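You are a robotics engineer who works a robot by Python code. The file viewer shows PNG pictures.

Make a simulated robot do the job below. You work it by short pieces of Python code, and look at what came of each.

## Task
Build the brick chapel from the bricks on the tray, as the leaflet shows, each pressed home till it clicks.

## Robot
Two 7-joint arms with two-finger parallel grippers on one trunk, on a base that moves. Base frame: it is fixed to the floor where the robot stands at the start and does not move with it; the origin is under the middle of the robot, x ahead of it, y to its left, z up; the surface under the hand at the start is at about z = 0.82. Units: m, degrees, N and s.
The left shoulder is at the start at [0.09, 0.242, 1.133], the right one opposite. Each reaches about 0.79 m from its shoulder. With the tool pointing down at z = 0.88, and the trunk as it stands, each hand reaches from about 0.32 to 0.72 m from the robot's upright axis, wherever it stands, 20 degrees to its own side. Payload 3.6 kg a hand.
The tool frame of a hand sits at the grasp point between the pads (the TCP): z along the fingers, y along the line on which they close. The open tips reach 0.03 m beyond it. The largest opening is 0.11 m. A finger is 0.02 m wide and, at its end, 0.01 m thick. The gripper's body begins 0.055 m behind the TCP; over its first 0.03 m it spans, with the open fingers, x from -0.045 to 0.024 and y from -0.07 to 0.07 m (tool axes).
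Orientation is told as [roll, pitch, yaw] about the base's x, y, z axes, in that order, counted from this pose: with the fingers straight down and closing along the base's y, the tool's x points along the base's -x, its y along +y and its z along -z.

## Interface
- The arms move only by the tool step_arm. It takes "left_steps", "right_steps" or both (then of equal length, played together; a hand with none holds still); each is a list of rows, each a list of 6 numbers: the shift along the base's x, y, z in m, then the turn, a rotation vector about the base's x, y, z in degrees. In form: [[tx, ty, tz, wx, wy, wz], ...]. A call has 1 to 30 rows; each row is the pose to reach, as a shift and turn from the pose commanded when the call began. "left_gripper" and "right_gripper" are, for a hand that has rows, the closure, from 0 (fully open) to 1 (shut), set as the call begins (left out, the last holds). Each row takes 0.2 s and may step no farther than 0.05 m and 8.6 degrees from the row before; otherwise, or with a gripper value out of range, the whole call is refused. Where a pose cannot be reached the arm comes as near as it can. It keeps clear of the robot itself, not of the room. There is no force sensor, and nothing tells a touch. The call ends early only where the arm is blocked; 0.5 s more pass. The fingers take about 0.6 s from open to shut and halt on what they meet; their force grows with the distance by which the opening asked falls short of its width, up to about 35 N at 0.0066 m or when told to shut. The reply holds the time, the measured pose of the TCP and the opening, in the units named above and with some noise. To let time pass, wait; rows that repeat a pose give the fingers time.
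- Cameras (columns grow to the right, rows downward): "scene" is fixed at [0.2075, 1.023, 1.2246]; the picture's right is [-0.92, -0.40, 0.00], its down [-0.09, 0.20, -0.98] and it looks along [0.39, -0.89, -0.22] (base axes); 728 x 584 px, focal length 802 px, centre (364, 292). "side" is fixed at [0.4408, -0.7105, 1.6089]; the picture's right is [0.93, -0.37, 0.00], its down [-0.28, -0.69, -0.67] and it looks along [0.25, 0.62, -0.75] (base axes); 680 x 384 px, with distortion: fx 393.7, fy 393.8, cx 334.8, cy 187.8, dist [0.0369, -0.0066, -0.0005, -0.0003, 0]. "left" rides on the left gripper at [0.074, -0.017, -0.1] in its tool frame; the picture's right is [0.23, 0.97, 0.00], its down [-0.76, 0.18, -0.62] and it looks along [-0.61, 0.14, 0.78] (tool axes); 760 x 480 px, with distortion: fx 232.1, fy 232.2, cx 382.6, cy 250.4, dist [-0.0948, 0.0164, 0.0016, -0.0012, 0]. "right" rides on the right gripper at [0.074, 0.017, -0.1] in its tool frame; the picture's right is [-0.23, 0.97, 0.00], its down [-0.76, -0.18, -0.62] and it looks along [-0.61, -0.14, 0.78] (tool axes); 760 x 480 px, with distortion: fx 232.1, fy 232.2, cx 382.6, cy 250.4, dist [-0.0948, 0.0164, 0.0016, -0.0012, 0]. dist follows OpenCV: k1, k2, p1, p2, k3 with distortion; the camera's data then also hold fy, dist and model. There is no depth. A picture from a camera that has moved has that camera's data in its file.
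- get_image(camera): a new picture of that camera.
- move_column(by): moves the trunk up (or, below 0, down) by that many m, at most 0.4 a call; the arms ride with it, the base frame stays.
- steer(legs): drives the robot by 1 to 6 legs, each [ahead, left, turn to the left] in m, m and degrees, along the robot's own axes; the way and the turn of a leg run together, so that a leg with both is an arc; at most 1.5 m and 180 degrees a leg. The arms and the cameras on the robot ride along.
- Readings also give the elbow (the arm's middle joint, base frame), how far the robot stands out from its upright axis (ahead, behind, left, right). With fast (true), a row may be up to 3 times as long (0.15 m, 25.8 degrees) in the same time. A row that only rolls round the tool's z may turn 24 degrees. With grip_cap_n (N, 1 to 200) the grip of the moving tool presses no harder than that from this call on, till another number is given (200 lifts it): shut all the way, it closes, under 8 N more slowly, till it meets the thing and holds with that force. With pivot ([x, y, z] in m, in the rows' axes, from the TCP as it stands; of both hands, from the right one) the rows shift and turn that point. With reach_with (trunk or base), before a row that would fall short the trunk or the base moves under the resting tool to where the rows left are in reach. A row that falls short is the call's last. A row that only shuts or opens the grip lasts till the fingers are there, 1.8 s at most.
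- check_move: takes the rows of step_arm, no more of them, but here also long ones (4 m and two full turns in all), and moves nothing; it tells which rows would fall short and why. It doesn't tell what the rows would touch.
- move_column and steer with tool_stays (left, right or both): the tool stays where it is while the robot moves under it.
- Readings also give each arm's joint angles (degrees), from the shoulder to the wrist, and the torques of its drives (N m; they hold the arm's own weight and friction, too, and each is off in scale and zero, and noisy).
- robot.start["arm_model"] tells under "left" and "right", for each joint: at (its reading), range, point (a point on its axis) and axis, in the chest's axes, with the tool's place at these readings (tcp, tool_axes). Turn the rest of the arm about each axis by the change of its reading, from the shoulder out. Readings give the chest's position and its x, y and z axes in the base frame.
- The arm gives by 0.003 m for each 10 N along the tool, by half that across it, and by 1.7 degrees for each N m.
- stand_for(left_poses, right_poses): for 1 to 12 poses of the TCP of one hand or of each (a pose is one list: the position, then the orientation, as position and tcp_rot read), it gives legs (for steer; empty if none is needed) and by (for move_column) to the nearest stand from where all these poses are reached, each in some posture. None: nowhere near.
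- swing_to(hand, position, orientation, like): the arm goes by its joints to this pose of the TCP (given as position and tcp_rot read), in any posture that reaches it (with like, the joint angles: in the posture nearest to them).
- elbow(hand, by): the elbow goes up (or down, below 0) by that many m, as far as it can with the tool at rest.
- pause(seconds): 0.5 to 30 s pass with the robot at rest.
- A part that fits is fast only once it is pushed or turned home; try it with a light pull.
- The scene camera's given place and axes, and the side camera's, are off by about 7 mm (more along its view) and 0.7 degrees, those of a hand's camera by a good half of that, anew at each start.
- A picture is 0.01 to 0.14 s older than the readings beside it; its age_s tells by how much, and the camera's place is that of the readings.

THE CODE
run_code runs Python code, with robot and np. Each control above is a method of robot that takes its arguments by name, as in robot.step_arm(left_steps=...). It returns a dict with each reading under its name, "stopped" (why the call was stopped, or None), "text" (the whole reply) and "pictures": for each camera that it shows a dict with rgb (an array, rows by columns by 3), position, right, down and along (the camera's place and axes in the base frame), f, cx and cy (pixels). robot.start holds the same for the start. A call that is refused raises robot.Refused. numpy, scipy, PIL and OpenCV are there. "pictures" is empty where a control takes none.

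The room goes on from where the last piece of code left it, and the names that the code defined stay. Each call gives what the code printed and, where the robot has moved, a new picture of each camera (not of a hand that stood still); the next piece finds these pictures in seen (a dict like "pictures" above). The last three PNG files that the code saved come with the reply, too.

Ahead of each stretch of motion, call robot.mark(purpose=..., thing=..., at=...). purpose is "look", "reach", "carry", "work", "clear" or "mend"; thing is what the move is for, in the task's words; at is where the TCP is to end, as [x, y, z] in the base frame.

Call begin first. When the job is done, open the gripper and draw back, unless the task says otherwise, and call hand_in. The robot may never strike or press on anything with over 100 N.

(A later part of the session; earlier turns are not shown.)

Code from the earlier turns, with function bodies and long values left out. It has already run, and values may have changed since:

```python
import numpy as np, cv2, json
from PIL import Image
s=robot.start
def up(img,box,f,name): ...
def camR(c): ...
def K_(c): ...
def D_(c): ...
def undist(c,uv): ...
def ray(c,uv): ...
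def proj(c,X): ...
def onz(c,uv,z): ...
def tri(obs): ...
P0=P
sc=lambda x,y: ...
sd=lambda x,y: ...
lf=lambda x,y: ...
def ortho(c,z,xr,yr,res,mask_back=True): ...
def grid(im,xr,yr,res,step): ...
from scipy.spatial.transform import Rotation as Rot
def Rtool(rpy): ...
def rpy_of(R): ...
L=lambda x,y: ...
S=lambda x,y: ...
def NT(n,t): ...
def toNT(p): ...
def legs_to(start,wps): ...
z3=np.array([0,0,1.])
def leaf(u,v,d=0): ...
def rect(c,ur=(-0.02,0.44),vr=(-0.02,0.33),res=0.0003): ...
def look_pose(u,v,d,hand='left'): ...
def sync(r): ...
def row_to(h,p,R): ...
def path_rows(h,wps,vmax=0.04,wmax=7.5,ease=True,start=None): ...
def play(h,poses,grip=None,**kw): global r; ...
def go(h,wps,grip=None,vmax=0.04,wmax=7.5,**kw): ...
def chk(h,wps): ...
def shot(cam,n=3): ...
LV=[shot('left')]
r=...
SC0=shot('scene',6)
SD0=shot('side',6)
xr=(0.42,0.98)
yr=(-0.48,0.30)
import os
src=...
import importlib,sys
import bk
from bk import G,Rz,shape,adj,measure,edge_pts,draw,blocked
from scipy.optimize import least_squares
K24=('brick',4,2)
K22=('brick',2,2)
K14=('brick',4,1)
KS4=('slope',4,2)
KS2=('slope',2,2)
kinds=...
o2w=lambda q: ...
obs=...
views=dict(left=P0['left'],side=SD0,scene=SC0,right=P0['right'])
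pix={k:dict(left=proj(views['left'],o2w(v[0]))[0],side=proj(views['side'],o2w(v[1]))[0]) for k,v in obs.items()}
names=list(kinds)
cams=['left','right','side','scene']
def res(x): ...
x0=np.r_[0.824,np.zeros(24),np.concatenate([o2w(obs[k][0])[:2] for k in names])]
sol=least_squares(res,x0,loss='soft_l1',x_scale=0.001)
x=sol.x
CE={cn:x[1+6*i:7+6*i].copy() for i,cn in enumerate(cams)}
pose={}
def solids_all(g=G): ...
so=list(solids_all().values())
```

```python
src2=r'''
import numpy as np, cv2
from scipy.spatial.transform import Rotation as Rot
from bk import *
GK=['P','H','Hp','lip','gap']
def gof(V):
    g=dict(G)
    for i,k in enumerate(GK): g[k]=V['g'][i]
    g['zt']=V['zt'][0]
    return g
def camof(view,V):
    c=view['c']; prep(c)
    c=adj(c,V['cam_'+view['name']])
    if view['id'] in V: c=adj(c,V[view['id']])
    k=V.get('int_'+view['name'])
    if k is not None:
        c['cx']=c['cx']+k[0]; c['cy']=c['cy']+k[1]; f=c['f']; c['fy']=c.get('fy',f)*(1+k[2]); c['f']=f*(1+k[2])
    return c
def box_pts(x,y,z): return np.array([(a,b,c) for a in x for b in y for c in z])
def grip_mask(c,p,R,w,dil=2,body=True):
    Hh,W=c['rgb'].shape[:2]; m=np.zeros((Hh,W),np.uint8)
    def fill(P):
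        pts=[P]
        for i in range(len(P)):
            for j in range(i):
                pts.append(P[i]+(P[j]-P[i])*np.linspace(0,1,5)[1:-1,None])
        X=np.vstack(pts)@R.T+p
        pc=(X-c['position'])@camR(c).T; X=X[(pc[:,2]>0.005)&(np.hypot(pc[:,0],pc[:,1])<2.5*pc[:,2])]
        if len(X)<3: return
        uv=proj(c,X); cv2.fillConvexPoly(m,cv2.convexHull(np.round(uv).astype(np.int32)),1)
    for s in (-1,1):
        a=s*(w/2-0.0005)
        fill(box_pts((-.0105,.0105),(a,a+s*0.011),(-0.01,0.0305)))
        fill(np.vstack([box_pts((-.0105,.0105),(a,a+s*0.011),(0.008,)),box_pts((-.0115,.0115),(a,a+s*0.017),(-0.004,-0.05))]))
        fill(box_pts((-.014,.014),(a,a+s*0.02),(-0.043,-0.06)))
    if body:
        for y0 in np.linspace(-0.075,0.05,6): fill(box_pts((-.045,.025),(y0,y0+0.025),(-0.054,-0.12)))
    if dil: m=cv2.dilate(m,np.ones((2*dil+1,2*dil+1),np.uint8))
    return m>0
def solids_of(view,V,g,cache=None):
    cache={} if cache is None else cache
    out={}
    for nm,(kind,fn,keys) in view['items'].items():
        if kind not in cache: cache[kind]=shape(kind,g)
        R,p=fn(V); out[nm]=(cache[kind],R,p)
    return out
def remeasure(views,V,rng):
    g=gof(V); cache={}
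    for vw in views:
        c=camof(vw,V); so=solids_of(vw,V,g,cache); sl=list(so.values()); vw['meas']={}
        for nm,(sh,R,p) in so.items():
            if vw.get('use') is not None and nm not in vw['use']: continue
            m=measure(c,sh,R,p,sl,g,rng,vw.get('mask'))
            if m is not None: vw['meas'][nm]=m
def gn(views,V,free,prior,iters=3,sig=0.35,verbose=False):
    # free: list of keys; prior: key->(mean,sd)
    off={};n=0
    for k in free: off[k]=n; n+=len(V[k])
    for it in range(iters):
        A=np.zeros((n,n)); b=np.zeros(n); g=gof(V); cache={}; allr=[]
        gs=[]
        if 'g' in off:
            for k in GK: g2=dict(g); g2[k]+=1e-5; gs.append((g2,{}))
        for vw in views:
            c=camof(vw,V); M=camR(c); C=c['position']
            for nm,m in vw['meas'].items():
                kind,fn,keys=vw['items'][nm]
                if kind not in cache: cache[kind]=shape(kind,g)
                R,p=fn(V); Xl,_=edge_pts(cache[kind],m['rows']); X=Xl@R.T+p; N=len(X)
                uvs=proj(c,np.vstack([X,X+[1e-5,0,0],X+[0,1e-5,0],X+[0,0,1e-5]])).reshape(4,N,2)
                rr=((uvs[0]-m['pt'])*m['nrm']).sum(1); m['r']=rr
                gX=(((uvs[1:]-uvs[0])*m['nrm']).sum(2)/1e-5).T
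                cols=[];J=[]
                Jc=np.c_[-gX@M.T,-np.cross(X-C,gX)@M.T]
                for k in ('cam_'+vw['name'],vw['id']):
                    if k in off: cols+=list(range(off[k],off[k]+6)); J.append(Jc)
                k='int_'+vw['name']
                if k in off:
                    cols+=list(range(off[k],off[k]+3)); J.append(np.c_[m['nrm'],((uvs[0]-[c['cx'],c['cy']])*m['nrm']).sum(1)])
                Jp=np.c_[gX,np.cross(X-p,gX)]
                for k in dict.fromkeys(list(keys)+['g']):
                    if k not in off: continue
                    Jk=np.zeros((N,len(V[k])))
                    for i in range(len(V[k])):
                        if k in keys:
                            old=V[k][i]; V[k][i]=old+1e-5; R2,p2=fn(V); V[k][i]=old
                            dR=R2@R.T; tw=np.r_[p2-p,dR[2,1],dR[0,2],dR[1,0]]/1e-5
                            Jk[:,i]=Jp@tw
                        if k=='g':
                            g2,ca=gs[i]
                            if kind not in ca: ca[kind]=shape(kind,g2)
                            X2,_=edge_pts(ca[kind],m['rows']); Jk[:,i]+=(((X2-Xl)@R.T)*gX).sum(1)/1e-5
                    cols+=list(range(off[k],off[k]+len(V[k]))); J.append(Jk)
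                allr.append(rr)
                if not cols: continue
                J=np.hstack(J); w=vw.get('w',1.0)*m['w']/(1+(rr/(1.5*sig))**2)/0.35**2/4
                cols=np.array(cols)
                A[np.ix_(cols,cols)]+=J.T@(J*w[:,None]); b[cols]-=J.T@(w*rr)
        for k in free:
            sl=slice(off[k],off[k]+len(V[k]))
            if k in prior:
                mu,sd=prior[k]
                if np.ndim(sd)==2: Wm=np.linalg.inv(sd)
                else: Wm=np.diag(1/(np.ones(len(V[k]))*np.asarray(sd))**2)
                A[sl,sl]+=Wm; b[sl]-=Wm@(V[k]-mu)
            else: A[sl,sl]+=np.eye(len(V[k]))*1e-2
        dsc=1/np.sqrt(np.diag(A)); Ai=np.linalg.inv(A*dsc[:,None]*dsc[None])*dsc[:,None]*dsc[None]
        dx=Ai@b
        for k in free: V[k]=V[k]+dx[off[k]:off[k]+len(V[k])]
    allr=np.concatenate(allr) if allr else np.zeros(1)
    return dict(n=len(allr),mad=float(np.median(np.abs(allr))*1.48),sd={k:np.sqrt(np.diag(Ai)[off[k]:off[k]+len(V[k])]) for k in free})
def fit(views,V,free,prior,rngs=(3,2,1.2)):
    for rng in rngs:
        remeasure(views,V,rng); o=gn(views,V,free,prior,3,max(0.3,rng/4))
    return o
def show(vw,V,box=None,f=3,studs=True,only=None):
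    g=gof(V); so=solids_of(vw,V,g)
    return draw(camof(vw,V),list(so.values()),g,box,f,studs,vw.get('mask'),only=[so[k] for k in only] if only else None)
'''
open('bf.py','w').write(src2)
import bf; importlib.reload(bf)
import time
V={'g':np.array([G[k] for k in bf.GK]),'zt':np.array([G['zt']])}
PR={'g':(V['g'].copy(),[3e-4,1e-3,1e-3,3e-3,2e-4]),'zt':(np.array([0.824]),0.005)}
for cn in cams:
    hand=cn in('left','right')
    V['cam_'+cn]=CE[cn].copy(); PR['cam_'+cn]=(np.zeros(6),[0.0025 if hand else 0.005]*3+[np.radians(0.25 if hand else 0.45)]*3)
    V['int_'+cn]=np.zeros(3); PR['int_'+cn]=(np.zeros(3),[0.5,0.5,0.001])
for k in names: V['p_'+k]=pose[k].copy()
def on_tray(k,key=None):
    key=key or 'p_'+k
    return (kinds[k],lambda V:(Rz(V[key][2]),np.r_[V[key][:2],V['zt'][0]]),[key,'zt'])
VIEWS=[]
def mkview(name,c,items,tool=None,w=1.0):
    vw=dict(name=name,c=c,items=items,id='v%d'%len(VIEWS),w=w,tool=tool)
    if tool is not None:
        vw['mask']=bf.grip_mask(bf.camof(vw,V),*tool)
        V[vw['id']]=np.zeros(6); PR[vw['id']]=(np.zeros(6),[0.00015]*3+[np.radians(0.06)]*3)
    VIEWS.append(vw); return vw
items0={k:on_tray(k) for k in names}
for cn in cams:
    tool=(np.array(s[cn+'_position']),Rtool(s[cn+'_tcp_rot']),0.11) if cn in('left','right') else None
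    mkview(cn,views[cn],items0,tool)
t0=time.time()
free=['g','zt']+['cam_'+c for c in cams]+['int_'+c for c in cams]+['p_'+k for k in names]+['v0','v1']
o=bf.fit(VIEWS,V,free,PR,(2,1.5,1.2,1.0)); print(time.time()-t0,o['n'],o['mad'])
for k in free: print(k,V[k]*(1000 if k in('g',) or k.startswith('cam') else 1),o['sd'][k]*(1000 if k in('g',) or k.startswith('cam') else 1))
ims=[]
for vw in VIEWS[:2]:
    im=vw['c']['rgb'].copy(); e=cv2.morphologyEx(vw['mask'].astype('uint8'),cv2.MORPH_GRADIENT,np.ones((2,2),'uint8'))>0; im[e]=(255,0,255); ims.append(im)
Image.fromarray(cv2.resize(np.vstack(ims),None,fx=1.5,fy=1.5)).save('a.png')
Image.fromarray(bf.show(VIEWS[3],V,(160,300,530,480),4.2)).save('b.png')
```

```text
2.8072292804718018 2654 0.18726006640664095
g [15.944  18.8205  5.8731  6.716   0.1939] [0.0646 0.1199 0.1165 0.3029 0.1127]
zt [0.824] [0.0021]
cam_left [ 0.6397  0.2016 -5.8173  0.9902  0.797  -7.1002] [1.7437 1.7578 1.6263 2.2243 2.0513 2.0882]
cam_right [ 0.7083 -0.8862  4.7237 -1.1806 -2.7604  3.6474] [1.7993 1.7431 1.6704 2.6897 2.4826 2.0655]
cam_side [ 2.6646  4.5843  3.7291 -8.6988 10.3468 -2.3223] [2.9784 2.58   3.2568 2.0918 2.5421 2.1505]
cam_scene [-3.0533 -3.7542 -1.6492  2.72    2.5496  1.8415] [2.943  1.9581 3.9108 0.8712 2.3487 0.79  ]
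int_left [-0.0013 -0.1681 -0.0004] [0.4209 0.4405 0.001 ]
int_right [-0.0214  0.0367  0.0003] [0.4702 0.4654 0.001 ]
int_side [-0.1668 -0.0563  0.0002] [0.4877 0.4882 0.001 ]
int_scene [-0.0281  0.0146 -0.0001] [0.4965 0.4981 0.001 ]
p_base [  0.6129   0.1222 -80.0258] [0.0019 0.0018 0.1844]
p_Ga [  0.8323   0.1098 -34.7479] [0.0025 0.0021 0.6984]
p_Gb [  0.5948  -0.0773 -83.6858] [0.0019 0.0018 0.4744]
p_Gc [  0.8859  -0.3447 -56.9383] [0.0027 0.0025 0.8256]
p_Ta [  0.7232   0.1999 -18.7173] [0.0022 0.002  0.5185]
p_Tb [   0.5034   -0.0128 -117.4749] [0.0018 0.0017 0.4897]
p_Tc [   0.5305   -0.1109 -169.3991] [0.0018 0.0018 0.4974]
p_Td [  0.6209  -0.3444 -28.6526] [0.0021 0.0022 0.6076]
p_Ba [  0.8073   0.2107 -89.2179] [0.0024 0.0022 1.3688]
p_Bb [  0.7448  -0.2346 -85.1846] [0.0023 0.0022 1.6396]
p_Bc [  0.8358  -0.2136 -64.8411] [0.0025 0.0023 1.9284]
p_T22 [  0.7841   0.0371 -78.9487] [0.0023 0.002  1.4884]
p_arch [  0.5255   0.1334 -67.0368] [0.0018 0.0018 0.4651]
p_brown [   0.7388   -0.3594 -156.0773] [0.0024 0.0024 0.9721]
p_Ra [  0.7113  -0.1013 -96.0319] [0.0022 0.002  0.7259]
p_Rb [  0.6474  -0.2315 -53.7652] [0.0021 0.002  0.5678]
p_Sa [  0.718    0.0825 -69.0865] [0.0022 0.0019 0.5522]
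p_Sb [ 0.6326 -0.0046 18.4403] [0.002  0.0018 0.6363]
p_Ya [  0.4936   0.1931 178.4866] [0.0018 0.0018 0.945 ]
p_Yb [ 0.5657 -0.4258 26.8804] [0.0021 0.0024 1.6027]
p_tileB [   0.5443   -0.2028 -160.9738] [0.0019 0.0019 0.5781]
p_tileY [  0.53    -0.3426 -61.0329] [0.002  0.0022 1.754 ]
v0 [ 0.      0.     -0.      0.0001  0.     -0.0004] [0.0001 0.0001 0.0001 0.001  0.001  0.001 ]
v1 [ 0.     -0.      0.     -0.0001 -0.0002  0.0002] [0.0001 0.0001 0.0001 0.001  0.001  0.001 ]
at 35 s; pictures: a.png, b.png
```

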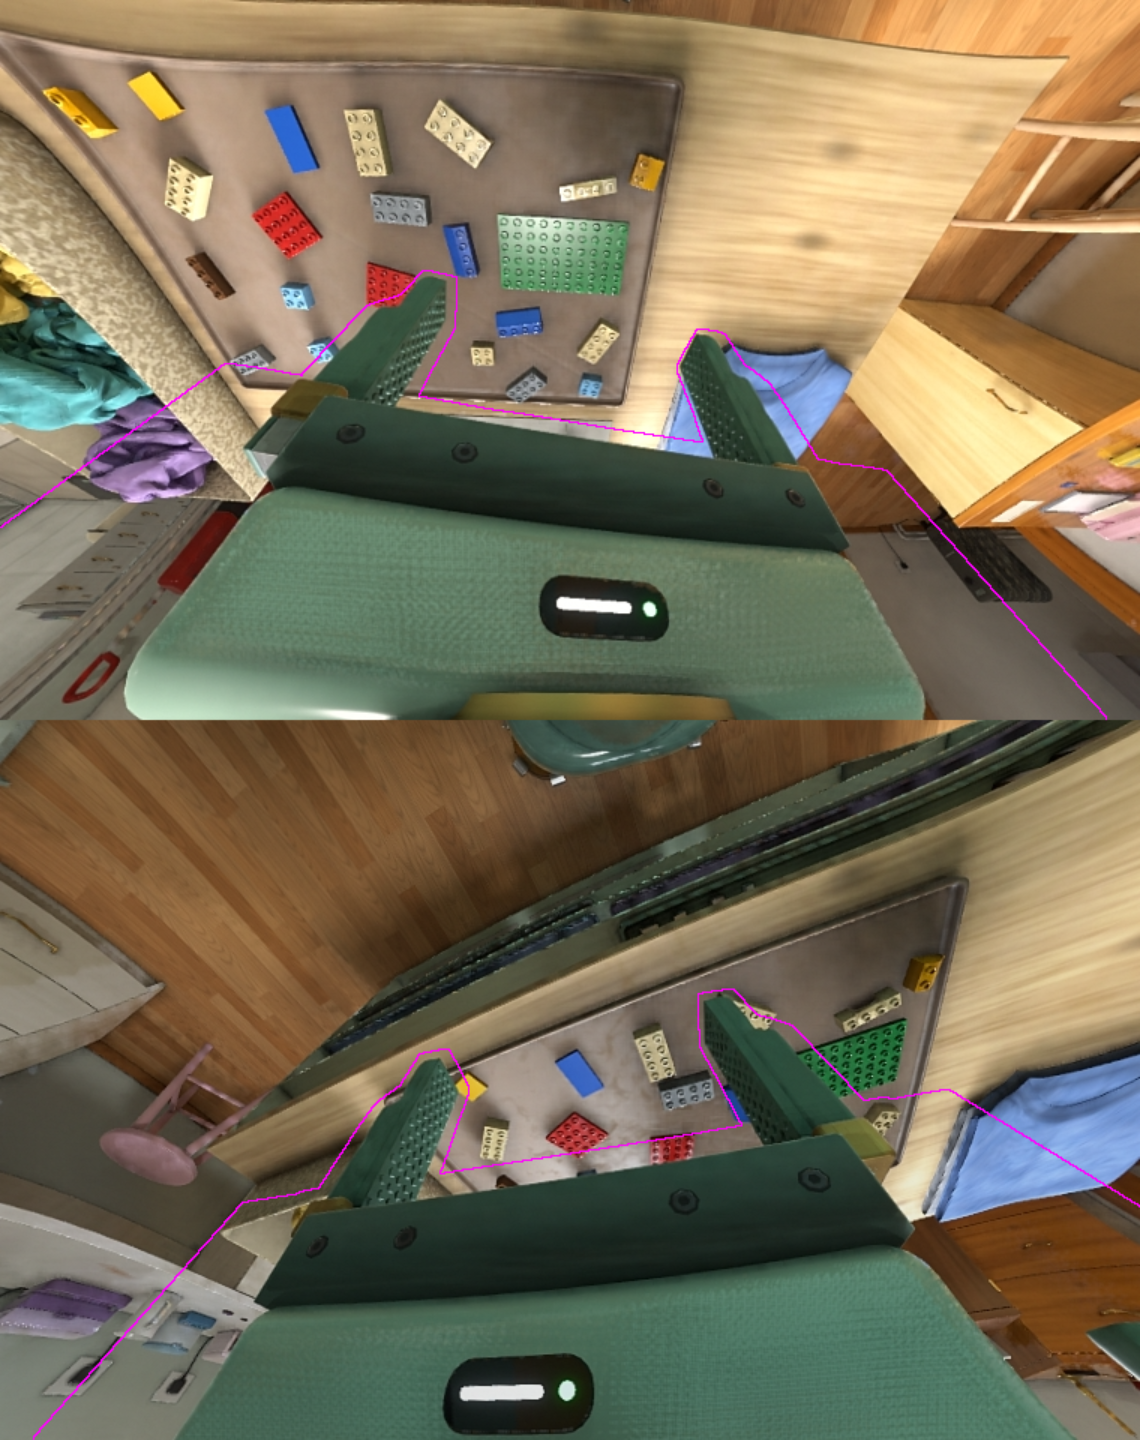

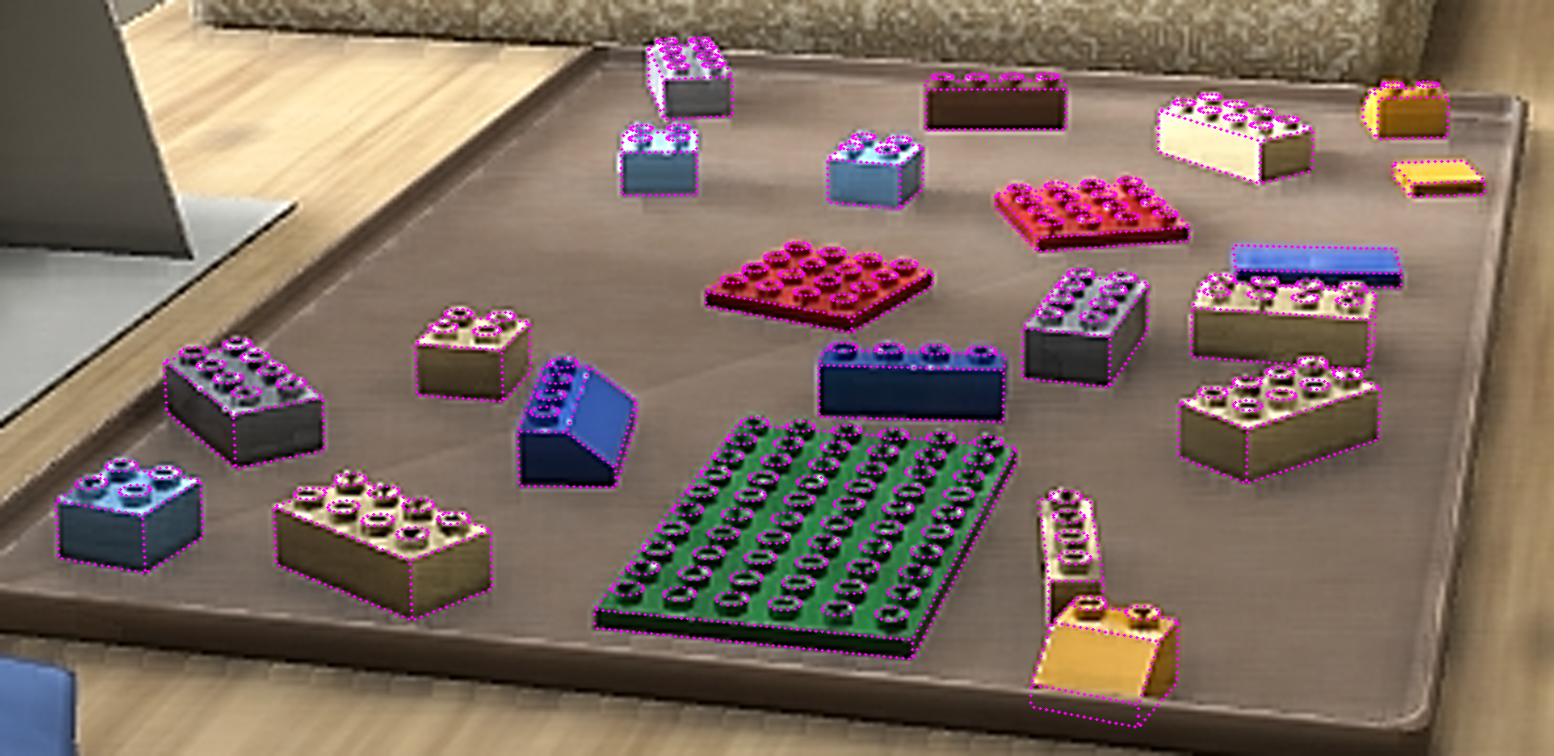

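```python
for k in names: print(k,toNT(V['p_'+k][:2]),round(V['p_'+k][2]-10.5,1))
bx,by_,bh=r['robot x, y, heading']
def rel(a,l,z,yaw): return (np.array([bx,by_,0])+Rz(bh)@[a,l,z],Rtool([0,0,bh+yaw]))
for a in (0.62,0.66,0.70,0.74,0.78,0.82,0.86):
    print(a,chk('right',[rel(a,-0.24,0.86,0)])[:330])
```

```text
base [0.6249 0.0084] -90.5
Ga [ 0.8384 -0.0437] -45.2
Gb [ 0.5708 -0.1844] -94.2
Gc [ 0.8082 -0.5003] -67.4
Ta [0.7475 0.0647] -29.2
Tb [ 0.4926 -0.1044] -128.0
Tc [ 0.5014 -0.2057] -179.9
Td [ 0.5477 -0.4517] -39.2
Ba [0.8321 0.0601] -99.7
Bb [ 0.6896 -0.3664] -95.7
Bc [ 0.7829 -0.3623] -75.3
T22 [ 0.7777 -0.1064] -89.4
arch [0.541  0.0354] -77.5
brown [ 0.6609 -0.488 ] -166.6
Ra [ 0.6809 -0.2292] -106.5
Rb [ 0.5944 -0.3456] -64.3
Sa [ 0.721  -0.0497] -79.6
Sb [ 0.6211 -0.1198] 7.9
Ya [0.5205 0.0999] 168.0
Yb [ 0.4786 -0.5217] 16.4
tileB [ 0.4982 -0.2986] -171.5
tileY [ 0.4587 -0.4334] -71.5
0.62 every row is in reach
0.66 right hand would fall short: row 1 (row 1: joint 7 at its end (1 is at the shoulder); short by 0.042 m and 0.0 degrees; another posture of the arm reaches the last pose; with reach_with the robot looks for a place from which the rows are in reach)
0.7 right hand would fall short: row 1 (row 1: joint 7 at its end (1 is at the shoulder); short by 0.089 m and 0.0 degrees; the last pose is in reach with the trunk moved by -0.15 m; with reach_with the robot looks for a place from which the rows are in reach)
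0.74 right hand would fall short: row 1 (row 1: joint 7 at its end (1 is at the shoulder); short by 0.138 m and 0.0 degrees; the last pose is in reach with the trunk moved by -0.15 m; with reach_with the robot looks for a place from which the rows are in reach)
0.78 right hand would fall short: row 1 (row 1: joint 7 at its end (1 is at the shoulder); short by 0.182 m and 0.0 degrees; no clear posture reaches the last pose from here; it does with the base 0.1 m ahead and 0.0 to the left and the trunk moved by -0.15; with reach_with the robot looks for a place from which the rows are in reach
0.82 right hand would fall short: row 1 (row 1: joint 7 at its end (1 is at the shoulder); short by 0.225 m and 0.0 degrees; no clear posture reaches the last pose from here; it does with the base 0.2 m ahead and 0.0 to the left; with reach_with the robot looks for a place from which the rows are in reach)
0.86 right hand would fall short: row 1 (row 1: joint 7 at its end (1 is at the shoulder); short by 0.271 m and 0.0 degrees; no clear posture reaches the last pose from here; it does with the base 0.2 m ahead and 0.0 to the left and the trunk moved by -0.15; with reach_with the robot looks for a place from which the rows are in reach
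at 35 s; pictures: scene, side
```

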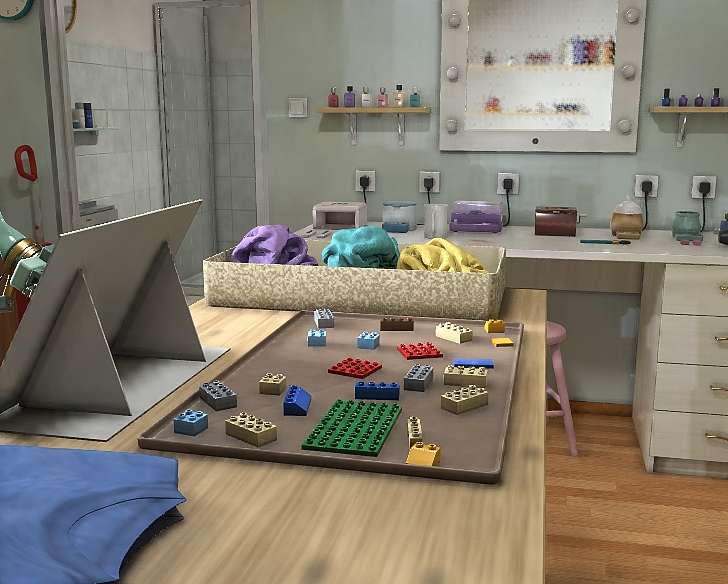

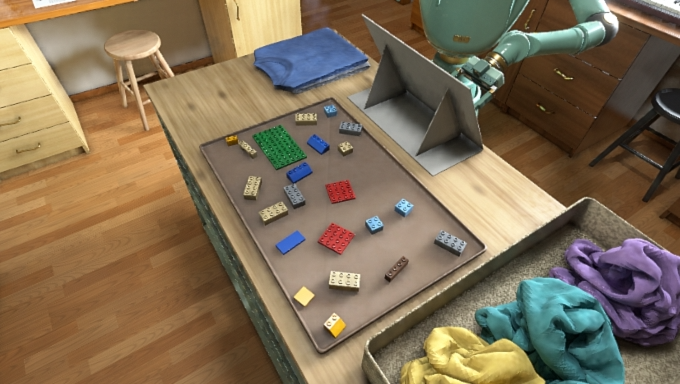

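```python
AM=s['arm_model']
def fk(h,q,full=False):
    m=AM[h]; R=np.eye(3); t=np.zeros(3); pts=[];axs=[]
    for i in range(7):
        a=np.array(m['axis'][i]); a=a/np.linalg.norm(a); p=np.array(m['point'][i])
        pts.append(R@p+t); axs.append(R@a)
        Ri=cv2.Rodrigues(a*np.radians(q[i]-m['at'][i]))[0]
        t=R@(p-Ri@p)+t; R=R@Ri
    P=R@np.array(m['tcp'])+t; Rt=R@np.array(m['tool_axes']).T
    return (P,Rt,np.array(pts),np.array(axs)) if full else (P,Rt)
def chest_of(r): return np.array(r['chest position']),np.array(r['chest axes']).T
def fkw(h,q,ch):
    P,Rt,pts,_=fk(h,q,True); return ch[0]+ch[1]@P,ch[1]@Rt,ch[0]+pts@ch[1].T
for h in ('left','right'):
    for rr in (s,r):
        P_,R_,pts=fkw(h,rr[h+'_joint angles'],chest_of(rr)); print(h,P_-rr[h+'_position'],rpy_of(R_)-rr[h+'_tcp_rot'],pts[3]-rr[h+'_elbow'])
print('basket rim',tri([(bf.camof(VIEWS[3],V),sc(528,212)),(bf.camof(VIEWS[2],V),S(1285,436))]))
print('basket rim',tri([(bf.camof(VIEWS[3],V),sc(1290,240)),(bf.camof(VIEWS[2],V),S(806,765))]))
c=bf.camof(VIEWS[2],V)
for z in (0.92,0.93,0.94): print(z,toNT(onz(c,[S(1270,443),S(1050,577),S(830,735)],z)))
print('tray rim',toNT(onz(c,[sd(485,313),sd(450,1128),sd(980,792),sd(68,468)],0.835)))
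```

```text
left [-0.0008 -0.001  -0.0001] [-0.0782  0.1046 -0.1563] [-0.001   0.0007 -0.0015]
left [ 0.0015 -0.0006  0.0005] [ 0.0202 -0.0692 -0.1255] [ 0.0022 -0.0003 -0.0024]
right [-0.0014  0.0007 -0.    ] [0.0489 0.049  0.0687] [ 0.0003  0.0009 -0.0037]
right [ 0.0024  0.0005 -0.0004] [-0.0074 -0.0519  0.0298] [ 0.     -0.0016 -0.0015]
basket rim (array([ 1.1912, -0.39  ,  0.9153]), [array([1.1, 1.2]), array([ 1. , -1.3])])
basket rim (array([ 0.5875, -0.5139,  0.9187]), [array([-0.3, -0.1]), array([-0.3,  0.2])])
0.92 [[ 1.0687 -0.6007]
 [ 0.7661 -0.5946]
 [ 0.5137 -0.604 ]]
0.93 [[ 1.0575 -0.6034]
 [ 0.7593 -0.5974]
 [ 0.5106 -0.6066]]
0.94 [[ 1.0463 -0.606 ]
 [ 0.7526 -0.6001]
 [ 0.5076 -0.6092]]
tray rim [[ 0.8715  0.1132]
 [ 0.4283 -0.5526]
 [ 0.8692 -0.5547]
 [ 0.4365  0.1136]]
at 35 s; pictures: none, as the robot has not moved
```

```python
def ik(h,p,R,ch,q0,elb=None,we=0.05,iters=60):
    q=np.array(q0,float); pc=(p-ch[0])@ch[1]; Rc=ch[1].T@R
    for it in range(iters):
        P_,Rt,pts,axs=fk(h,q,True)
        e=np.r_[pc-P_,cv2.Rodrigues(Rc@Rt.T)[0].ravel()*0.3]
        J=np.vstack([np.cross(axs,P_-pts).T,axs.T*0.3])
        Jp=J.T@np.linalg.inv(J@J.T+1e-4*np.eye(6))
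        dq=Jp@e
        if elb is not None:
            # swivel angle of the elbow about shoulder->wrist, 0 = outward level, + = up
            S_,E_,W_=[ch[1]@v for v in (pts[1],pts[3],pts[5])]; a=(W_-S_)/np.linalg.norm(W_-S_)
            upv=z3-a*a[2]; upv/=np.linalg.norm(upv); out=np.cross(upv,a)*(1 if h=='left' else -1)
            sw=np.arctan2((E_-S_)@upv,(E_-S_)@out); tv=-np.sin(sw)*out+np.cos(sw)*upv; rad=np.linalg.norm(np.cross(E_-S_,a))
            Je=np.zeros(7); Je[:3]=(np.cross(axs[:3],pts[3]-pts[:3])@ch[1].T)@tv/max(rad,0.02)
            nv=np.linalg.svd(J)[2][-1]; k=Je@nv
            if abs(k)>0.05: dq+=nv*np.clip((np.radians(elb)-sw)/k,-0.2,0.2)*0.7
        m=np.abs(dq).max()
        q+=np.degrees(dq*min(1,0.3/max(m,1e-9)))
        if m<1e-4: break
    return q,np.linalg.norm(e)
def swivel(h,q,ch):
    _,_,pts=fkw(h,q,ch); S_,E_,W_=pts[1],pts[3],pts[5]; a=(W_-S_)/np.linalg.norm(W_-S_)
    upv=z3-a*a[2]; upv/=np.linalg.norm(upv); out=np.cross(upv,a)*(1 if h=='left' else -1)
    return np.degrees(np.arctan2((E_-S_)@upv,(E_-S_)@out))
for h in('left','right'): print(h,swivel(h,s[h+'_joint angles'],chest_of(s)),swivel(h,r[h+'_joint angles'],chest_of(r)))
chg=(np.r_[NT(0.13+0.135,-0.13),0.985],Rz(10.5)@Rot.from_euler('y',22,degrees=True).as_matrix())
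for h,ks in (('left',['base','Ga','Ba','Ya','Tb','T22','Sb']),('right',['base','Gc','Gb','Yb','tileY','Ra','brown','Tc'])):
    for k in ks:
        for sw in (0,25):
            q,e=ik(h,np.r_[V['p_'+k][:2],0.87],Rtool([0,0,10.5]),chg,s[h+'_joint angles'],sw); print(h,k,sw,np.round(q),round(e,4))
```

```text
left 13.013107225989716 -14.455225747638499
right 1.625317136672862 1.6421260710855257
left base 0 [ 121.   38.  -85.  116.  141. -119.  119.] 0.0
left base 25 [ 147.   35. -115.  116.  140.  -90.   99.] 0.0
left Ga 0 [ 120.    4.  -88.   41.  134. -121.   78.] 0.0
left Ga 25 [ 128.    3. -112.   41.  151. -108.   69.] 0.0
left Ba 0 [ 120.   21.  -89.   56.  135. -120.   76.] 0.0
left Ba 25 [ 132.   19. -116.   56.  148. -104.   64.] 0.0
left Ya 0 [ 129.   63.  -88.  142.  147. -116.  118.] 0.0
left Ya 25 [ 171.   54. -134.  142.  140.  -85.   95.] 0.0
left Tb 0 [ 120.   15.  -79.  129.  144. -118.  155.] 0.0
left Tb 25 [142.  16. -97. 129. 140. -88. 133.] 0.0
left T22 0 [ 120.    6.  -86.   61.  136. -120.   97.] 0.0
left T22 25 [ 132.    4. -109.   61.  148. -102.   84.] 0.0
left Sb 0 [ 120.   15.  -83.  103.  140. -119.  130.] 0.0
left Sb 25 [ 139.   14. -105.  103.  142.  -92.  111.] 0.0
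right base 0 [ 120.  -13.  -83.   73. -125.  120. -135.] 0.0
right base 25 [ 134.  -13. -100.   73.  -95.   99. -128.] 0.0
right Gc 0 [ 122.   43.  -93.   61. -126.  120. -203.] 0.0
right Gc 25 [ 137.   39. -125.   61.  -96.  102. -197.] 0.0
right Gb 0 [ 120.   24.  -82.  120. -118.  118. -123.] 0.0
right Gb 25 [ 143.   23. -105.  120.  -92.   89. -116.] 0.0
right Yb 0 [  83.  106.  -45.  140. -111.  116. -180.] 0.0
right Yb 25 [  51.  125.  -27.  140.  -90.   86. -175.] 0.0
right tileY 0 [ 137.   87.  -90.  152. -111.  125. -157.] 0.0
right tileY 25 [ 140.   87.  -93.  152. -111.  125. -157.] 0.0
right Ra 0 [ 120.   28.  -86.  100. -122.  119. -148.] 0.0
right Ra 25 [ 141.   25. -112.  100.  -93.   93. -141.] 0.0
right brown 0 [ 131.   67.  -99.  107. -121.  119. -181.] 0.0
right brown 25 [ 166.   56. -146.  107.  -93.   91. -173.] 0.0
right Tc 0 [ 120.   26.  -79.  135. -113.  117. -110.] 0.0
right Tc 25 [ 145.   26. -102.  135.  -91.   87. -104.] 0.0
at 35 s; pictures: none, as the robot has not moved
```

```python
tp=rel(0.48,0.2,1.16,-40)
c=chk('left',[tp]); print(c)
if 'short' not in c:
    robot.mark(purpose='clear',thing='leaflet',at=[float(v) for v in tp[0]])
    r=go('left',[tp])
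    wps=[(*NT(1.58,0.74),-100),(*NT(1.2,0.98),-55),(*NT(0.73,0.985),-32),(*NT(0.27,0.965),-10),(*NT(-0.01,0.70),5),(*NT(0.0,-0.14),10.5)]
    legs=legs_to(r['robot x, y, heading'],wps); print(legs)
    robot.mark(purpose='reach',thing='grey brick',at=[0.44,-0.24,1.08])
    r=robot.steer(legs=legs); sync(r); print(r['text']); print(toNT(r['robot x, y, heading']))
```

```text
every row is in reach
[[-0.3943, -0.2849, 27.8], [-0.2597, -0.3811, 45.0], [-0.2822, -0.3798, 23.0], [-0.3841, -0.259, 22.0], [-0.2138, -0.3221, 15.0], [0.0503, -0.8389, 5.5]]
t: 57.1
left_position: [0.3991, 0.1913, 1.1631]
left_tcp_rot: [-0.2, -0.2, -33.9]
left_opening: 0.11
left_joint angles: [136.2, 39.1, -98.2, 93.5, 163.5, -127.6, 61.2]
left_joint torques: [9.99, -2.92, 3.39, -3.42, 0.16, 0.23, -0.02]
left_elbow: [0.198, 0.3877, 1.2772]
right_position: [0.3267, -0.1907, 1.0825]
right_tcp_rot: [0.0, 0.1, 6.0]
right_opening: 0.11
right_joint angles: [121.9, 46.4, -83.6, 126.1, -107.7, 121.9, -139.8]
right_joint torques: [11.87, -1.71, 6.58, -1.83, 0.14, 0.05, -0.16]
right_elbow: [0.2903, -0.4715, 1.2194]
trunk travel left (down, up): [-0.249, 0.514]
robot x, y, heading: [-0.067, -0.06, 6.3]
stands out: [0.541, 0.302, 0.485, 0.513]
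chest position: [0.0074, -0.0519, 1.1362]
chest axes: [[0.9751, 0.102, -0.1972], [-0.104, 0.9946, 0.0003], [0.1961, 0.0203, 0.9804]]
[-0.0768 -0.0468]
at 57 s; pictures: scene, right, left, side
```

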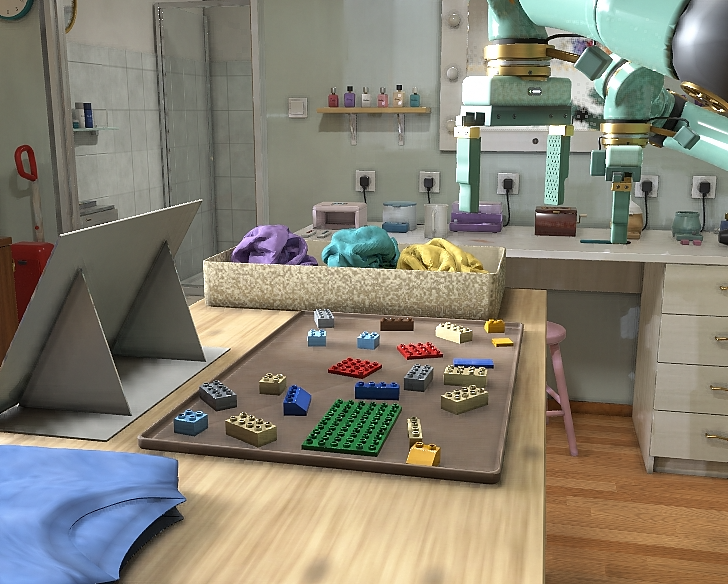

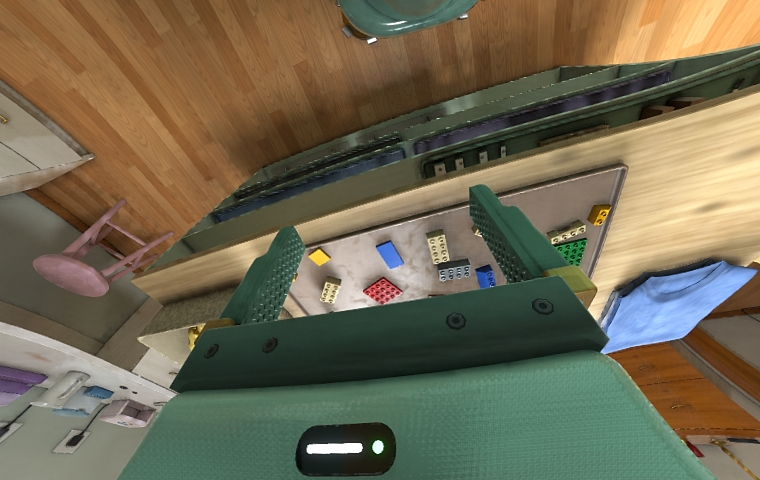

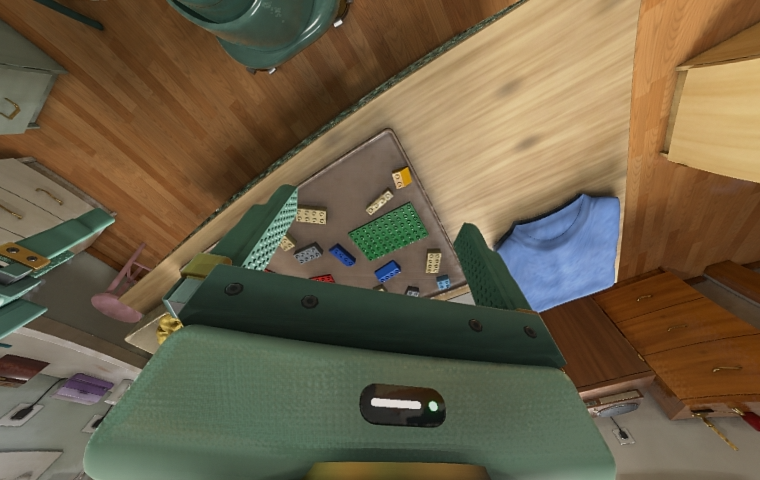

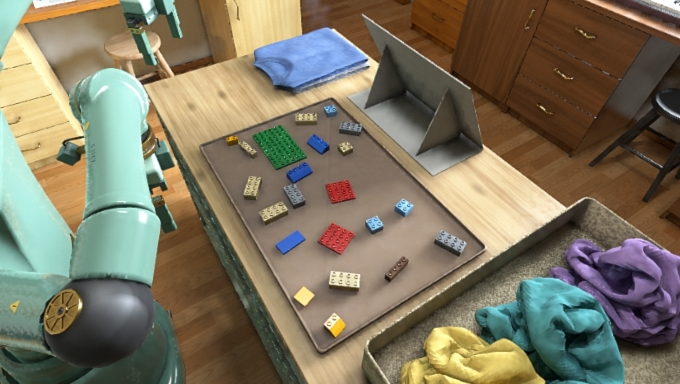

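```python
def tool_of(h,r): return (np.array(r[h+'_position']),Rtool(r[h+'_tcp_rot']),r[h+'_opening'])
vA=mkview('left',shot('left'),items0,tool_of('left',r)); vB=mkview('right',shot('right'),items0,tool_of('right',r))
robot.mark(purpose='reach',thing='grey brick',at=[0.33,-0.19,0.96])
r=robot.move_column(by=-0.12); sync(r); print(r['text'])
c1=bf.camof(vB,V); c0=bf.camof(VIEWS[1],V)
up(vB['c']['rgb'],(150,20,760,260),2.5,'a.png')
up(P0['right']['rgb'],(150,0,760,240),2.5,'b.png')
```

```text
t: 59.1
left_position: [0.4213, 0.1932, 1.015]
left_tcp_rot: [-2.5, 2.1, -33.9]
left_opening: 0.11
left_joint angles: [147.2, 41.5, -104.5, 100.6, 163.2, -120.3, 58.8]
left_joint torques: [9.1, -2.78, 3.18, -3.63, 0.08, 0.46, -0.06]
left_elbow: [0.2346, 0.4037, 1.1592]
right_position: [0.3257, -0.1884, 0.9633]
right_tcp_rot: [0.0, 0.0, 6.0]
right_opening: 0.11
right_joint angles: [129.5, 47.8, -78.0, 135.3, -103.4, 122.1, -131.0]
right_joint torques: [9.93, -1.09, 5.97, -2.2, 0.18, -0.02, -0.1]
right_elbow: [0.3375, -0.4732, 1.0992]
trunk travel left (down, up): [-0.129, 0.634]
robot x, y, heading: [-0.0672, -0.0598, 6.3]
stands out: [0.575, 0.302, 0.499, 0.521]
chest position: [0.0563, -0.0448, 1.0194]
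chest axes: [[0.937, 0.0981, -0.3354], [-0.1041, 0.9946, -0.0001], [0.3336, 0.035, 0.9421]]
the left hand was carried 0.023 m aside
at 59 s; pictures: scene, right, left, side, a.png, b.png
```

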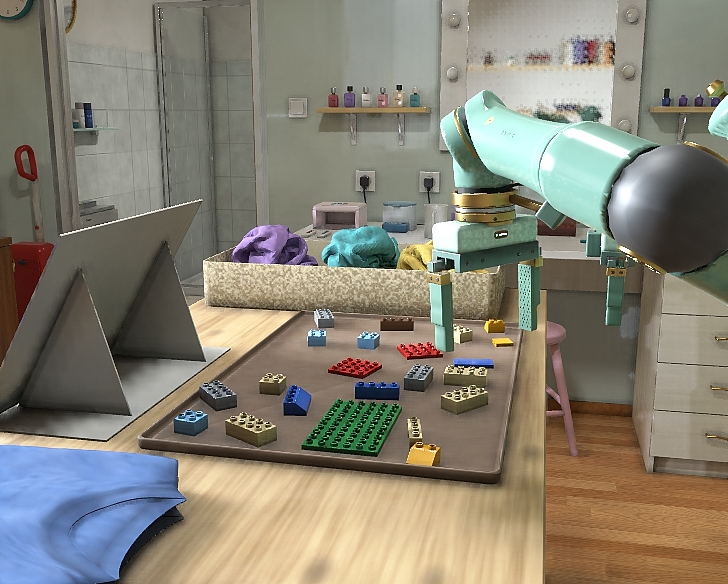

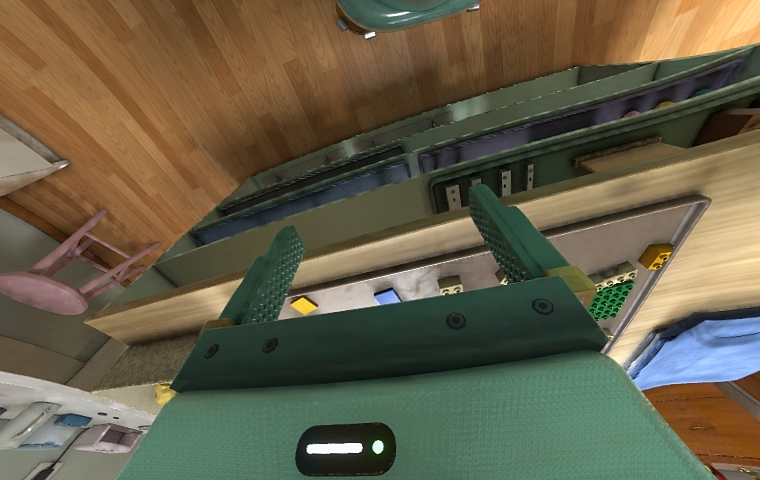

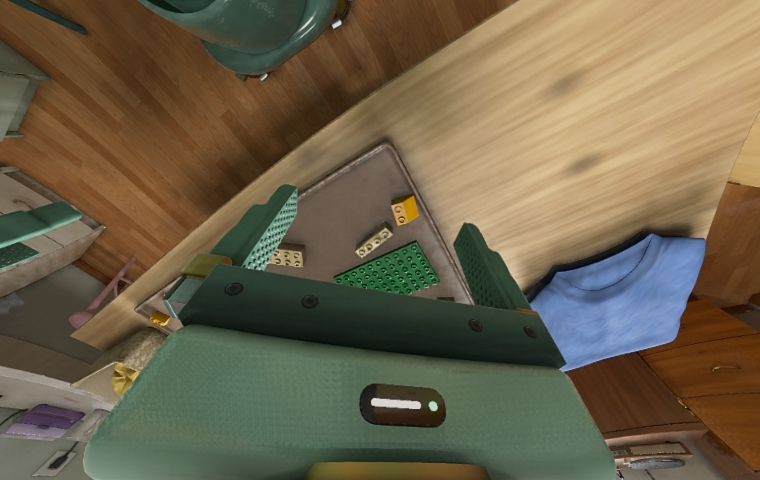

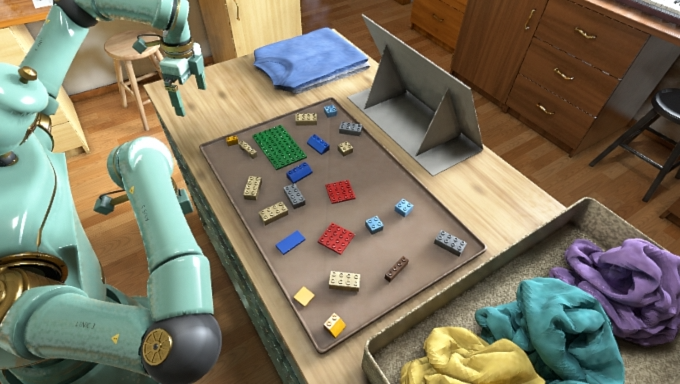

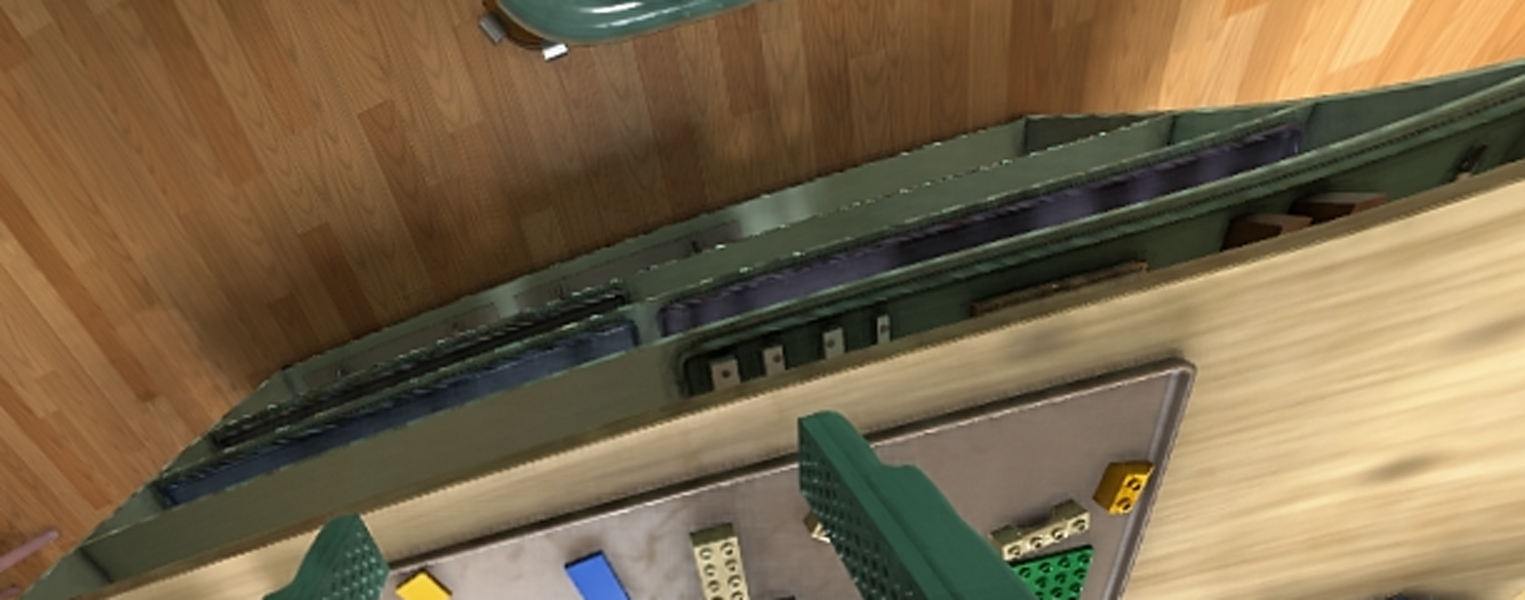

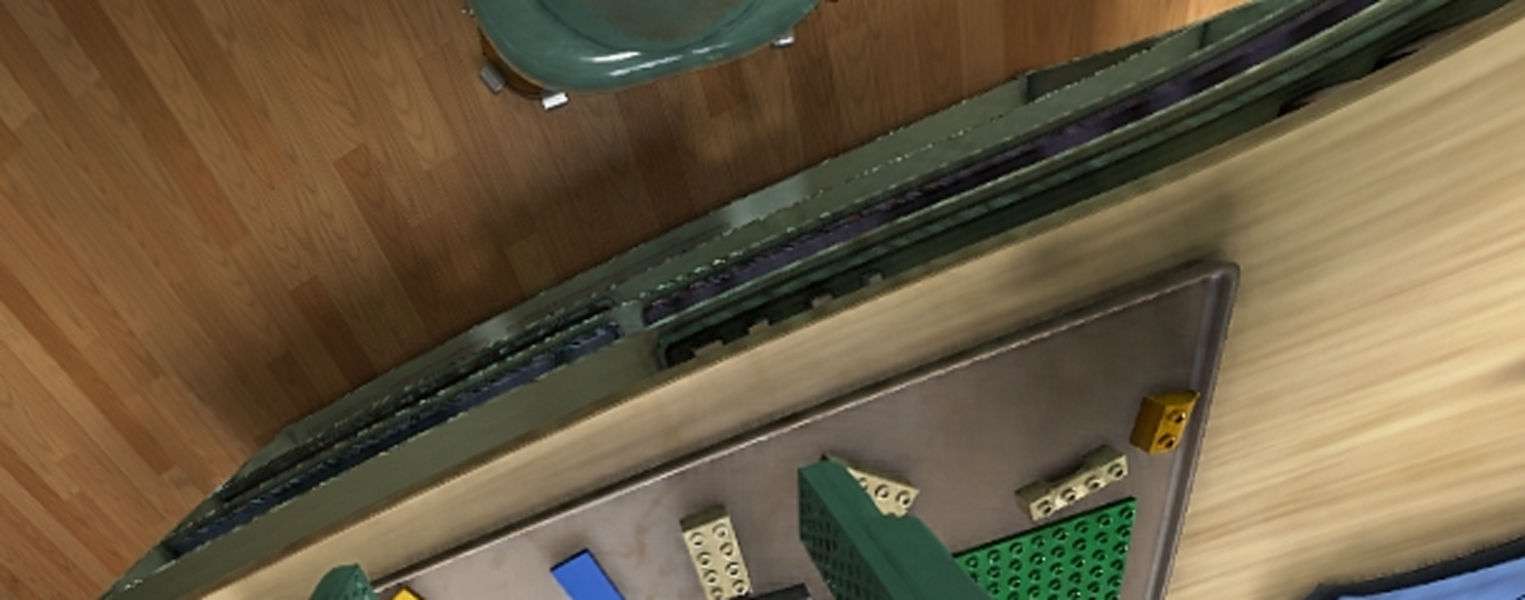

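```python
c2=bf.camof(dict(name='right',c=seen['right'],id='x'),V)
A_=lambda x,y:(x/2.5+150,y/2.5+20); B_=lambda x,y:(x/2.5+150,y/2.5)
X,e=tri([(c1,A_(1025,117)),(c0,B_(1025,72)),(c2,(579,66))]); print('shelf foot',X,toNT(X),e)
X,e=tri([(c1,A_(1308,105)),(c2,(745,57))]); print('shelf',X,toNT(X),e)
X,e=tri([(c1,A_(555,53)),(c2,(369.5,36.5))]); print('wheel',(X-np.r_[r['robot x, y, heading'][:2],0])@Rz(6.3),e)
for z in (0.05,0.15,0.25): print(z,(onz(c2,[(369.5,38),(385,32),(420,25),(474,11)],z)-np.r_[r['robot x, y, heading'][:2],0])@Rz(6.3))
def chest_at(n,t,h=10.5):
    return (np.r_[NT(n,t),0]+Rz(h)@[0.1245,0,1.0194],Rz(h)@Rot.from_euler('y',19.6,degrees=True).as_matrix())
def margins(h,q):
    rg=np.array(AM[h]['range']); return np.minimum(q-rg[:,0],rg[:,1]-q)
picks=dict(left=[('Gb',-184),('Ga',-135),('arch',-167.5),('Ba',-100),('Ta',-119),('Tb',-38),('Sa',10),('Sb',-82),('T22',-89),('Ya',-102),('base',-90),('base',0)],
 right=[('Gb',-4),('Gc',-157),('brown',-77),('Bb',-96),('Bc',-75),('Td',-129),('Tc',-90),('Ra',-106),('Rb',-64),('tileB',-171),('Yb',-74),('tileY',-71),('base',-90),('base',0)])
ch=chest_at(0.14,-0.14)
for h in picks:
    for k,ps in picks[h]:
        q0=np.array(r[h+'_joint angles'])
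        q,e=ik(h,np.r_[V['p_'+k][:2],0.86],Rtool([0,0,10.5]),ch,q0,15); q[6]+=ps*(1 if h=='left' else -1)
        print(h,k,np.round(q),round(e,4),round(margins(h,q).min()))
q,e=ik('left',np.r_[V['p_base'][:2],0.86],Rtool([0,0,10.5]),ch,[130,30,-90,100,30,120,0],15); print(q,e)
```

```text
shelf foot [0.284  0.5814 0.0006] [0.3852 0.5199] [array([-0.4, -0.2]), array([0.3, 0. ]), array([0.1, 0.1])]
shelf [0.2921 0.5506 0.4951] [0.3875 0.4881] [array([-2. ,  2.6]), array([ 4.2, -4. ])]
wheel [ 0.2073 -0.1629  0.2706] [array([-0.4,  0.4]), array([ 0.4, -0.4])]
0.05 [[ 0.1847 -0.1685  0.05  ]
 [ 0.181  -0.1139  0.05  ]
 [ 0.1886  0.0032  0.05  ]
 [ 0.1885  0.1818  0.05  ]]
0.15 [[ 0.1967 -0.167   0.15  ]
 [ 0.1933 -0.1178  0.15  ]
 [ 0.2002 -0.0123  0.15  ]
 [ 0.2001  0.1485  0.15  ]]
0.25 [[ 0.2086 -0.1655  0.25  ]
 [ 0.2056 -0.1217  0.25  ]
 [ 0.2117 -0.0278  0.25  ]
 [ 0.2117  0.1153  0.25  ]]
left Gb [124.   5. -97. 106. 132. -97. -56.] 0.0 28
left Ga [ 119.    7. -104.   46.  139. -106.  -64.] 0.0 25
left arch [ 135.   48. -109.  138.  130.  -93.  -54.] 0.0 6
left Ba [ 121.   23. -106.   58.  137. -104.  -34.] 0.0 27
left Ta [ 126.   37. -108.   89.  134.  -99.  -39.] 0.0 30
left Tb [127.  18. -96. 132. 130. -94. 103.] 0.0 12
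left Sa [ 124.   23. -104.   90.  134.  -99.  105.] 0.0 30
left Sb [ 125.   17. -100.  107.  132.  -97.   35.] 0.0 32
left T22 [ 121.    7. -102.   65.  137. -103.   -2.] 0.0 27
left Ya [ 149.   62. -123.  144.  130.  -93.    1.] 0.0 0
left base [ 130.   39. -107.  119.  131.  -95.   15.] 0.0 25
left base [ 130.   39. -107.  119.  131.  -95.  105.] 0.0 25
right Gb [ 127.   22. -100.  120. -106.   95. -109.] 0.0 24
right Gc [ 124.   42. -111.   64. -107.  103.  -36.] 0.0 36
right brown [ 145.   63. -127.  109. -106.   96.  -92.] 0.0 20
right Bb [ 131.   46. -112.  106. -106.   97.  -57.] 0.0 35
right Bc [ 125.   34. -108.   78. -107.  100.  -94.] 0.0 39
right Td [ 169.   70. -147.  137. -106.   93.  -23.] 0.0 0
right Tc [ 128.   24.  -98.  135. -106.   94.   -9.] 0.0 9
right Ra [ 126.   26. -104.  101. -107.   97.  -32.] 0.0 43
right Rb [ 136.   51. -113.  128. -106.   94.  -72.] 0.0 16
right tileB [ 134.   45. -105.  146. -105.   92.   60.] 0.0 -2
right Yb [  57.  112.  -37.  144. -106.   93.  -94.] 0.0 0
right tileY [ 132.   86. -101.  155. -117.  115.  -78.] 0.0 -11
right base [ 122.  -15.  -97.   72. -107.  101.  -37.] 0.0 8
right base [ 122.  -15.  -97.   72. -107.  101. -127.] 0.0 8
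[ 66.5853 -57.7488  28.3715 118.7428   7.1213 182.2581  41.1938] 6.596399804438075e-06
at 59 s; pictures: none, as the robot has not moved
```

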